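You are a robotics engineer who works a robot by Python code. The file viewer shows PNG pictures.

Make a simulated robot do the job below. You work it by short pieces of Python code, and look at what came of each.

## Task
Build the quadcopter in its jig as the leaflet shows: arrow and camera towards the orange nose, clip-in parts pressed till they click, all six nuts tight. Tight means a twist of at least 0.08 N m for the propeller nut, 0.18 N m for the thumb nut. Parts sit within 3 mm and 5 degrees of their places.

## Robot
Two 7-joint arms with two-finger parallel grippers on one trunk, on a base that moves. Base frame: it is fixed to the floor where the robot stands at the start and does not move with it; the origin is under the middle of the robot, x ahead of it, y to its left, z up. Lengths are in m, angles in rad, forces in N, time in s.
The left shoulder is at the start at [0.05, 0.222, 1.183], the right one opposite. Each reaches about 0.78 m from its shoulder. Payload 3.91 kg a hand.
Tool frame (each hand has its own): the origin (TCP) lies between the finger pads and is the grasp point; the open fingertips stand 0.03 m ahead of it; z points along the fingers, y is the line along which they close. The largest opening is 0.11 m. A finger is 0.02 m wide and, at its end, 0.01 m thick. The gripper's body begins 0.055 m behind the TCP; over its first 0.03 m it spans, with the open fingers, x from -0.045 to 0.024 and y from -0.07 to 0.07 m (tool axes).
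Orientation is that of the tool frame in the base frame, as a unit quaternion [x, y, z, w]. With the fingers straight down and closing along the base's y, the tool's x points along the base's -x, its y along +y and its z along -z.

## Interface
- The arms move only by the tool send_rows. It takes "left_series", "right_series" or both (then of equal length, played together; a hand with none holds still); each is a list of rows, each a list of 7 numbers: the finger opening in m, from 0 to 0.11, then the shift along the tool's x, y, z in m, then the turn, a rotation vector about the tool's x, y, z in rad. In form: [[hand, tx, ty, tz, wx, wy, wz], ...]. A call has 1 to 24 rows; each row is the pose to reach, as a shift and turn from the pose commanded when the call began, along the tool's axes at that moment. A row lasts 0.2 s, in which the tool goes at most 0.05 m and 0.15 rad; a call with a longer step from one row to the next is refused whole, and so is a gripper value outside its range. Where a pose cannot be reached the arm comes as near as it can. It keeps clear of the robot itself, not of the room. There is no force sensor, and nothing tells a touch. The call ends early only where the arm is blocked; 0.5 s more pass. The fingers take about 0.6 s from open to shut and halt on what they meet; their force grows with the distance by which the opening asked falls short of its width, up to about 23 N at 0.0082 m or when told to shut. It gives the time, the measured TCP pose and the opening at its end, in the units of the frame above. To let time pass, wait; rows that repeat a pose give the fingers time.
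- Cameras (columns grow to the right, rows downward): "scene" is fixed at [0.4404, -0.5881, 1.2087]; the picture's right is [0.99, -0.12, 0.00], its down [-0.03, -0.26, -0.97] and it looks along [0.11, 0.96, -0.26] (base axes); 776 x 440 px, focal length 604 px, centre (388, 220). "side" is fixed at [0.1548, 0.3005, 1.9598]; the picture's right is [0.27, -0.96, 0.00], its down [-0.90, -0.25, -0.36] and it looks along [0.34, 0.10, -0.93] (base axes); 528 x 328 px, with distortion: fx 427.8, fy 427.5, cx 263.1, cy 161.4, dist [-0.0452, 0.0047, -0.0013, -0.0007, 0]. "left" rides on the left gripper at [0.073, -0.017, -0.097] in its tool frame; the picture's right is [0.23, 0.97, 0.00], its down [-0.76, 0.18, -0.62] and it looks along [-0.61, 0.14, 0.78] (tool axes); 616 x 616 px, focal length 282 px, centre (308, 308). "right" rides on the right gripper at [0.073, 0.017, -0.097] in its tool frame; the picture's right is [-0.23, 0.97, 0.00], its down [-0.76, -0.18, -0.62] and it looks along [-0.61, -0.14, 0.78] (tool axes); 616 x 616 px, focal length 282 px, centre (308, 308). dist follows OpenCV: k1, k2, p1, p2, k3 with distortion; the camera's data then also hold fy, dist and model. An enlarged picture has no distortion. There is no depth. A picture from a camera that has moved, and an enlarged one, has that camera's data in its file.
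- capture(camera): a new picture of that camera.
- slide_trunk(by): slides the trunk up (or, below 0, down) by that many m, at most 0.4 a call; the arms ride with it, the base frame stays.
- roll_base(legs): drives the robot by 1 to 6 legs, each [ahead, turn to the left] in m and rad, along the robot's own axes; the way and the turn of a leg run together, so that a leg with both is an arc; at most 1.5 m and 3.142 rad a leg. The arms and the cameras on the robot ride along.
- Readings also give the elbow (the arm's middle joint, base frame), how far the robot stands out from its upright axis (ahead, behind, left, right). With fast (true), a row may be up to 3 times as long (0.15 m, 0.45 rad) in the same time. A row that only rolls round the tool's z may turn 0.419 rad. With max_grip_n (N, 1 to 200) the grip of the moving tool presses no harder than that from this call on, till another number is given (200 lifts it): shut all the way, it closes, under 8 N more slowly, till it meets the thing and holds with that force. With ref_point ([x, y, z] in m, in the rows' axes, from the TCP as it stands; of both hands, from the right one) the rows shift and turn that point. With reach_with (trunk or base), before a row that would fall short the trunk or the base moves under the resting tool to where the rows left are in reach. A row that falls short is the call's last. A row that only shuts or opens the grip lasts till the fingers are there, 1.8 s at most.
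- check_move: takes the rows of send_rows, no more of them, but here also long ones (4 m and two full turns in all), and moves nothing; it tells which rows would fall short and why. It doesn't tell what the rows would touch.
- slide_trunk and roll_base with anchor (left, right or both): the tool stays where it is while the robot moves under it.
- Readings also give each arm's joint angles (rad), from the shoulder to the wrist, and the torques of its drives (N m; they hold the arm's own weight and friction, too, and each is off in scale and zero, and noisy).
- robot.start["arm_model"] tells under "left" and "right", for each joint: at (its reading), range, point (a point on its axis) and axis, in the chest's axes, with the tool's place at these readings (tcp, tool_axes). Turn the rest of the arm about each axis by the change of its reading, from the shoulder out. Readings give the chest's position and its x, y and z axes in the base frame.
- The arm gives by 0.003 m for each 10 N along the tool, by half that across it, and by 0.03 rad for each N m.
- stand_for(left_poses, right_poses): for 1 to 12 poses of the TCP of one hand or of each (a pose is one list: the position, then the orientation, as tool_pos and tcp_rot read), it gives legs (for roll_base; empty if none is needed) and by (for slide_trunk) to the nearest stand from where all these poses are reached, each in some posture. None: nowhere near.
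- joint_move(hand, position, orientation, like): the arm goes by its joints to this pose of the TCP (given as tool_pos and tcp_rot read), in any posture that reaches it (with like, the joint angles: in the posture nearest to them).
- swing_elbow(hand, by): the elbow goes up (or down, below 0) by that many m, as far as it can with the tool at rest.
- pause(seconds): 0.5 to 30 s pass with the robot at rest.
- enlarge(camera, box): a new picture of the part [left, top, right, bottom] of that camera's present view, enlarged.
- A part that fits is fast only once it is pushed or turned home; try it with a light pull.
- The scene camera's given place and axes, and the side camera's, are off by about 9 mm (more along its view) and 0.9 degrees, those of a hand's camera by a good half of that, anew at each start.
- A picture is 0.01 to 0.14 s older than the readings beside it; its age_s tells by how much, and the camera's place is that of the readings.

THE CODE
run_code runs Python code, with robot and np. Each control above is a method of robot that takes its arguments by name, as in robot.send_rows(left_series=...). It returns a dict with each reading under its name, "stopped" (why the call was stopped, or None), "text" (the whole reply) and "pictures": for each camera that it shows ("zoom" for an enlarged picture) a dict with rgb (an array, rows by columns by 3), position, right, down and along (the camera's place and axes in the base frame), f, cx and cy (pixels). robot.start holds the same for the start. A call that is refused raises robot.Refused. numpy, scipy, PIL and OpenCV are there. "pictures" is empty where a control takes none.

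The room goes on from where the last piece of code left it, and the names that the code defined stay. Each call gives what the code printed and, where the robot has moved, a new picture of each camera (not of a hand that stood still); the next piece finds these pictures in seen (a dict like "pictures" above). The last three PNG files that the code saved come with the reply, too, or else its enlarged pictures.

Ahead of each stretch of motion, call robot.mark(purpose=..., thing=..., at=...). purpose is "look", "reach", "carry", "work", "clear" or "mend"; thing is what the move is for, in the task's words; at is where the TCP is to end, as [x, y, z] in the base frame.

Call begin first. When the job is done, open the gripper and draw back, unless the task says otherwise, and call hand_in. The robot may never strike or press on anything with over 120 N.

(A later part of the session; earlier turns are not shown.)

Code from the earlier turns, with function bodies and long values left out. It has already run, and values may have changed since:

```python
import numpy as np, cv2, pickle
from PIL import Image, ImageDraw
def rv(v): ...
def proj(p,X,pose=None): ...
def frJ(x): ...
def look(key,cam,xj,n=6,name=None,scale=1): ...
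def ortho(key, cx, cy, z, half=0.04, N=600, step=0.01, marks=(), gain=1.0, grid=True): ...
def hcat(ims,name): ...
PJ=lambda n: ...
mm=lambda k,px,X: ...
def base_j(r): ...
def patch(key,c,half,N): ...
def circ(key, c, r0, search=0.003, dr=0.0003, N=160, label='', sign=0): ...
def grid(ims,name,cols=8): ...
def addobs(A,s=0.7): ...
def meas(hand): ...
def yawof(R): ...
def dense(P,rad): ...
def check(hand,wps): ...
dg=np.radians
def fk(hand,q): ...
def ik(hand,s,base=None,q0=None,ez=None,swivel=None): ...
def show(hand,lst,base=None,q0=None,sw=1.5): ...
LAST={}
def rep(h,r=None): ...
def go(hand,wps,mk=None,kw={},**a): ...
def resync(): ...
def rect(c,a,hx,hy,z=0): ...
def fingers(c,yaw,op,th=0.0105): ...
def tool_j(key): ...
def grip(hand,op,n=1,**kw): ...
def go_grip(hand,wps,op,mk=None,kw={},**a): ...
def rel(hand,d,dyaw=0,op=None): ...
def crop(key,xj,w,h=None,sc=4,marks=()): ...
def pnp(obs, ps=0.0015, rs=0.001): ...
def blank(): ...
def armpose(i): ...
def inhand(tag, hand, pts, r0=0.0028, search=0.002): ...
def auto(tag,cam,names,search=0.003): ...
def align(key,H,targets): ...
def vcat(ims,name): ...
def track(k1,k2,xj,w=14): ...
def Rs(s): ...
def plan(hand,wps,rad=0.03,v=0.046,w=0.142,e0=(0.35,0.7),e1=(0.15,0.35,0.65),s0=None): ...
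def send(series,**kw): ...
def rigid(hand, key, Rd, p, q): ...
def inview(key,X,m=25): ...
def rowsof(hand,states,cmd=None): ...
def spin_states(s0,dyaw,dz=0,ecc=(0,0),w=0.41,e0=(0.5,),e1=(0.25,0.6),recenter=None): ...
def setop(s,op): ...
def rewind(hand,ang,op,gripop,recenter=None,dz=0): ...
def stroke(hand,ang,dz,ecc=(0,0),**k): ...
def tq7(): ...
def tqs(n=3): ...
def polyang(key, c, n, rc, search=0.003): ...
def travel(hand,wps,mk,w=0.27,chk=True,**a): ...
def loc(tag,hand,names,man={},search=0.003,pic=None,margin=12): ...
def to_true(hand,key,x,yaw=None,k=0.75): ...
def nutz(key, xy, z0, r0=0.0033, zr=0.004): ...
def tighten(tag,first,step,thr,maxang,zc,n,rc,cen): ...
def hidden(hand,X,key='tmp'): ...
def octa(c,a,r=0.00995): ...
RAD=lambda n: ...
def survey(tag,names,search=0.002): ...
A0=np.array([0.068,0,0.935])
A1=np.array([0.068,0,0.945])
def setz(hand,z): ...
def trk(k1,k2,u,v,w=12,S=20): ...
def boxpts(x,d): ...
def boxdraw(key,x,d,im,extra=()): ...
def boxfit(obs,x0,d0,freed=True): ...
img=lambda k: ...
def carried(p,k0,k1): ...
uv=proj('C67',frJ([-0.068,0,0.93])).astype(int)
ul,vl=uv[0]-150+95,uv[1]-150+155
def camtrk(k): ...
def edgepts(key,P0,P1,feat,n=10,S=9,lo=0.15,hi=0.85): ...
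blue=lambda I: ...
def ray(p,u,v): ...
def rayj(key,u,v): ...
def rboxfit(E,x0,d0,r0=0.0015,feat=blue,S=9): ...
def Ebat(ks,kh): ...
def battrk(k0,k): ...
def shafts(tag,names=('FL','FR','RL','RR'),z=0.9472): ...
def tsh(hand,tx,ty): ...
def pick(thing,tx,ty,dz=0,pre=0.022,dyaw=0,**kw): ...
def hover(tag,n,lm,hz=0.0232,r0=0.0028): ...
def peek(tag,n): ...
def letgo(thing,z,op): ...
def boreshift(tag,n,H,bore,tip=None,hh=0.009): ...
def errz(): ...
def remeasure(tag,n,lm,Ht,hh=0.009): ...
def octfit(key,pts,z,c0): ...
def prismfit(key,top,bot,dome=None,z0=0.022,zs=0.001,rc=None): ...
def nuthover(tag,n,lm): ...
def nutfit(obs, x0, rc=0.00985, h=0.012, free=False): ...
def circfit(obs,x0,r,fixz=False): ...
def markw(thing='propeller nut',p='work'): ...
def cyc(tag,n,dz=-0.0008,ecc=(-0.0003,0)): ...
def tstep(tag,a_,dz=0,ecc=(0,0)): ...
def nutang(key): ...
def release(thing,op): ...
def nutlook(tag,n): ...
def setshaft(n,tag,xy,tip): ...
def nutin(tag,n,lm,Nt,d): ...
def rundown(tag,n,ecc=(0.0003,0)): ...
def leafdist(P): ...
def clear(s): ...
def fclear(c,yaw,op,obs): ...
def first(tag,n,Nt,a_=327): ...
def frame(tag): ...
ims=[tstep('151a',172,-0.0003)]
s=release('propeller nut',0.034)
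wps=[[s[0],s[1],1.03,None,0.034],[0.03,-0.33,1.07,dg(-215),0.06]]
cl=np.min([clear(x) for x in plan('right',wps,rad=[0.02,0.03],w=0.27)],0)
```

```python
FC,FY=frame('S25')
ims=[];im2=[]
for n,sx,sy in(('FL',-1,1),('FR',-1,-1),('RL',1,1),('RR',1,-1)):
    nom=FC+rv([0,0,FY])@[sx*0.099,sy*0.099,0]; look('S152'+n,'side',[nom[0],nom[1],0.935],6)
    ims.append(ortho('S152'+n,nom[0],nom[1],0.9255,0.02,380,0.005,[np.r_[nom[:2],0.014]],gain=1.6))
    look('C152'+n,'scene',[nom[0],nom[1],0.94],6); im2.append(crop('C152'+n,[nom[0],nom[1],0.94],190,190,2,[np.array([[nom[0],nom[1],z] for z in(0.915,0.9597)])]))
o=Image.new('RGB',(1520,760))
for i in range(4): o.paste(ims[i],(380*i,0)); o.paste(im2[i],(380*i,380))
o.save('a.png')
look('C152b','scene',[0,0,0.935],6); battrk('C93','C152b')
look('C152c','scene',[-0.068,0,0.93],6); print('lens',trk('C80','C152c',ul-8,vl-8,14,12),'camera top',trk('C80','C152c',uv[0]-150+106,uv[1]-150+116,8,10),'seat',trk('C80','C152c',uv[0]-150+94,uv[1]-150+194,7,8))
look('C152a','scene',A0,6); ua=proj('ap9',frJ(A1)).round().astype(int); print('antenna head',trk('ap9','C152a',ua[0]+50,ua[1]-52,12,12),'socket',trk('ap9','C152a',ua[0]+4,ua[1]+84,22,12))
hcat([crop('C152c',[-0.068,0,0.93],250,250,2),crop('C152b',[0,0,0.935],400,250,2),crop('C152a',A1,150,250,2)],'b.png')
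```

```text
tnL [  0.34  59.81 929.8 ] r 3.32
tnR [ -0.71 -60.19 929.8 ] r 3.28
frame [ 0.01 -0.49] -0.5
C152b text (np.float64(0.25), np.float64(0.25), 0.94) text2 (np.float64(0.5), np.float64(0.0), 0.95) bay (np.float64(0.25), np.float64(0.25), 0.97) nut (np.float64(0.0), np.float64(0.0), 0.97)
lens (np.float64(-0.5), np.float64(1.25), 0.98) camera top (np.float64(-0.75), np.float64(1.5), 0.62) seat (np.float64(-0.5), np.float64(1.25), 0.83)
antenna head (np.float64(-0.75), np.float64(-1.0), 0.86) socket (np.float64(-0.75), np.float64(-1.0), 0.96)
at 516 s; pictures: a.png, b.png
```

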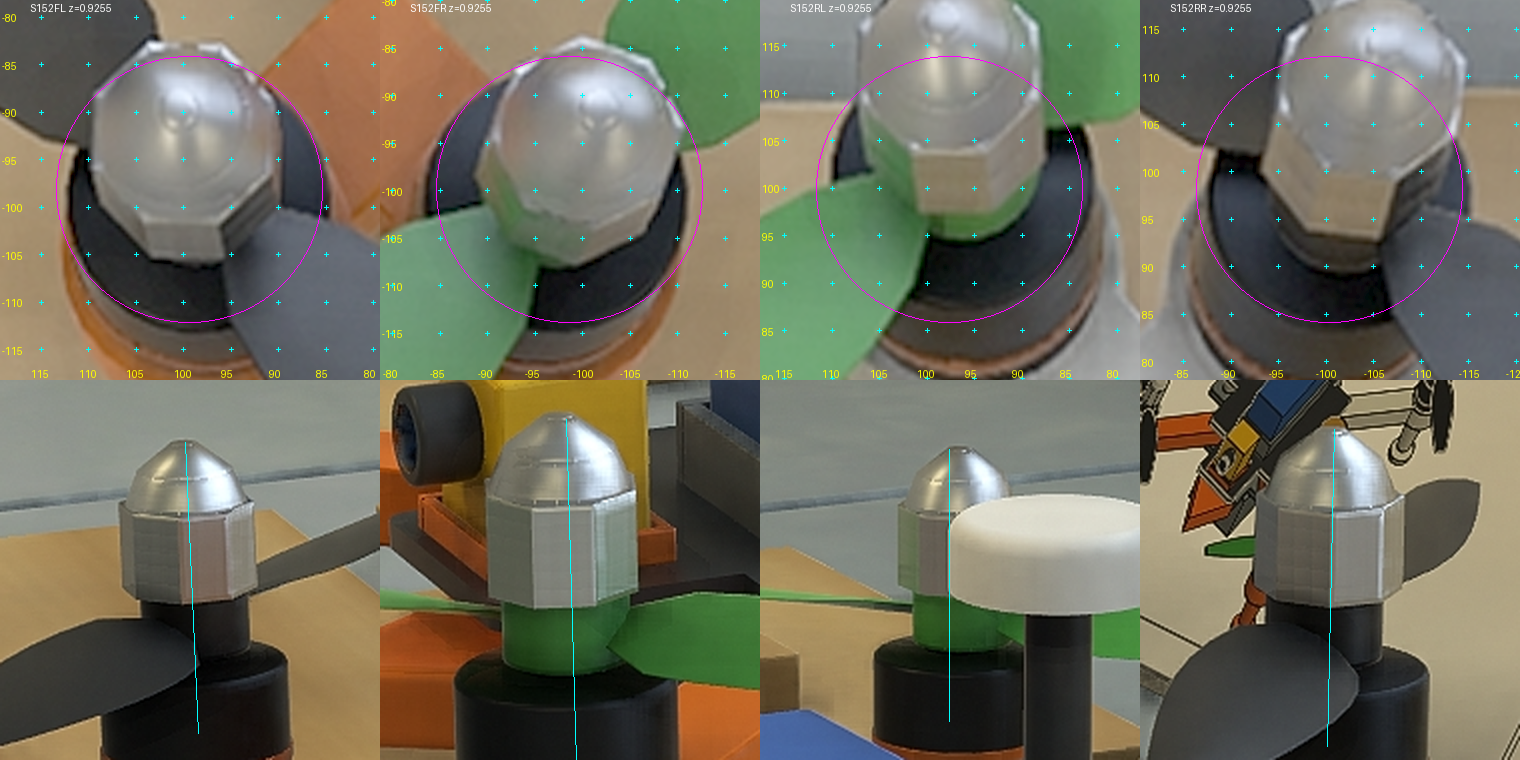

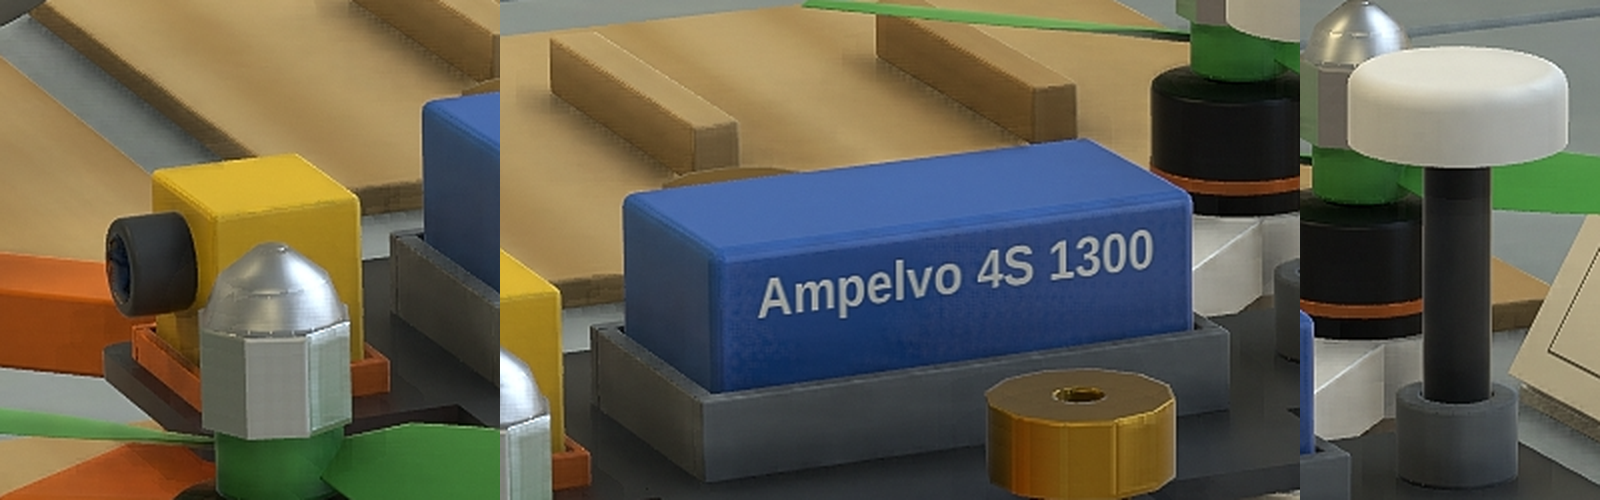

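Request:
hand_in()

```text
Handed in.
```

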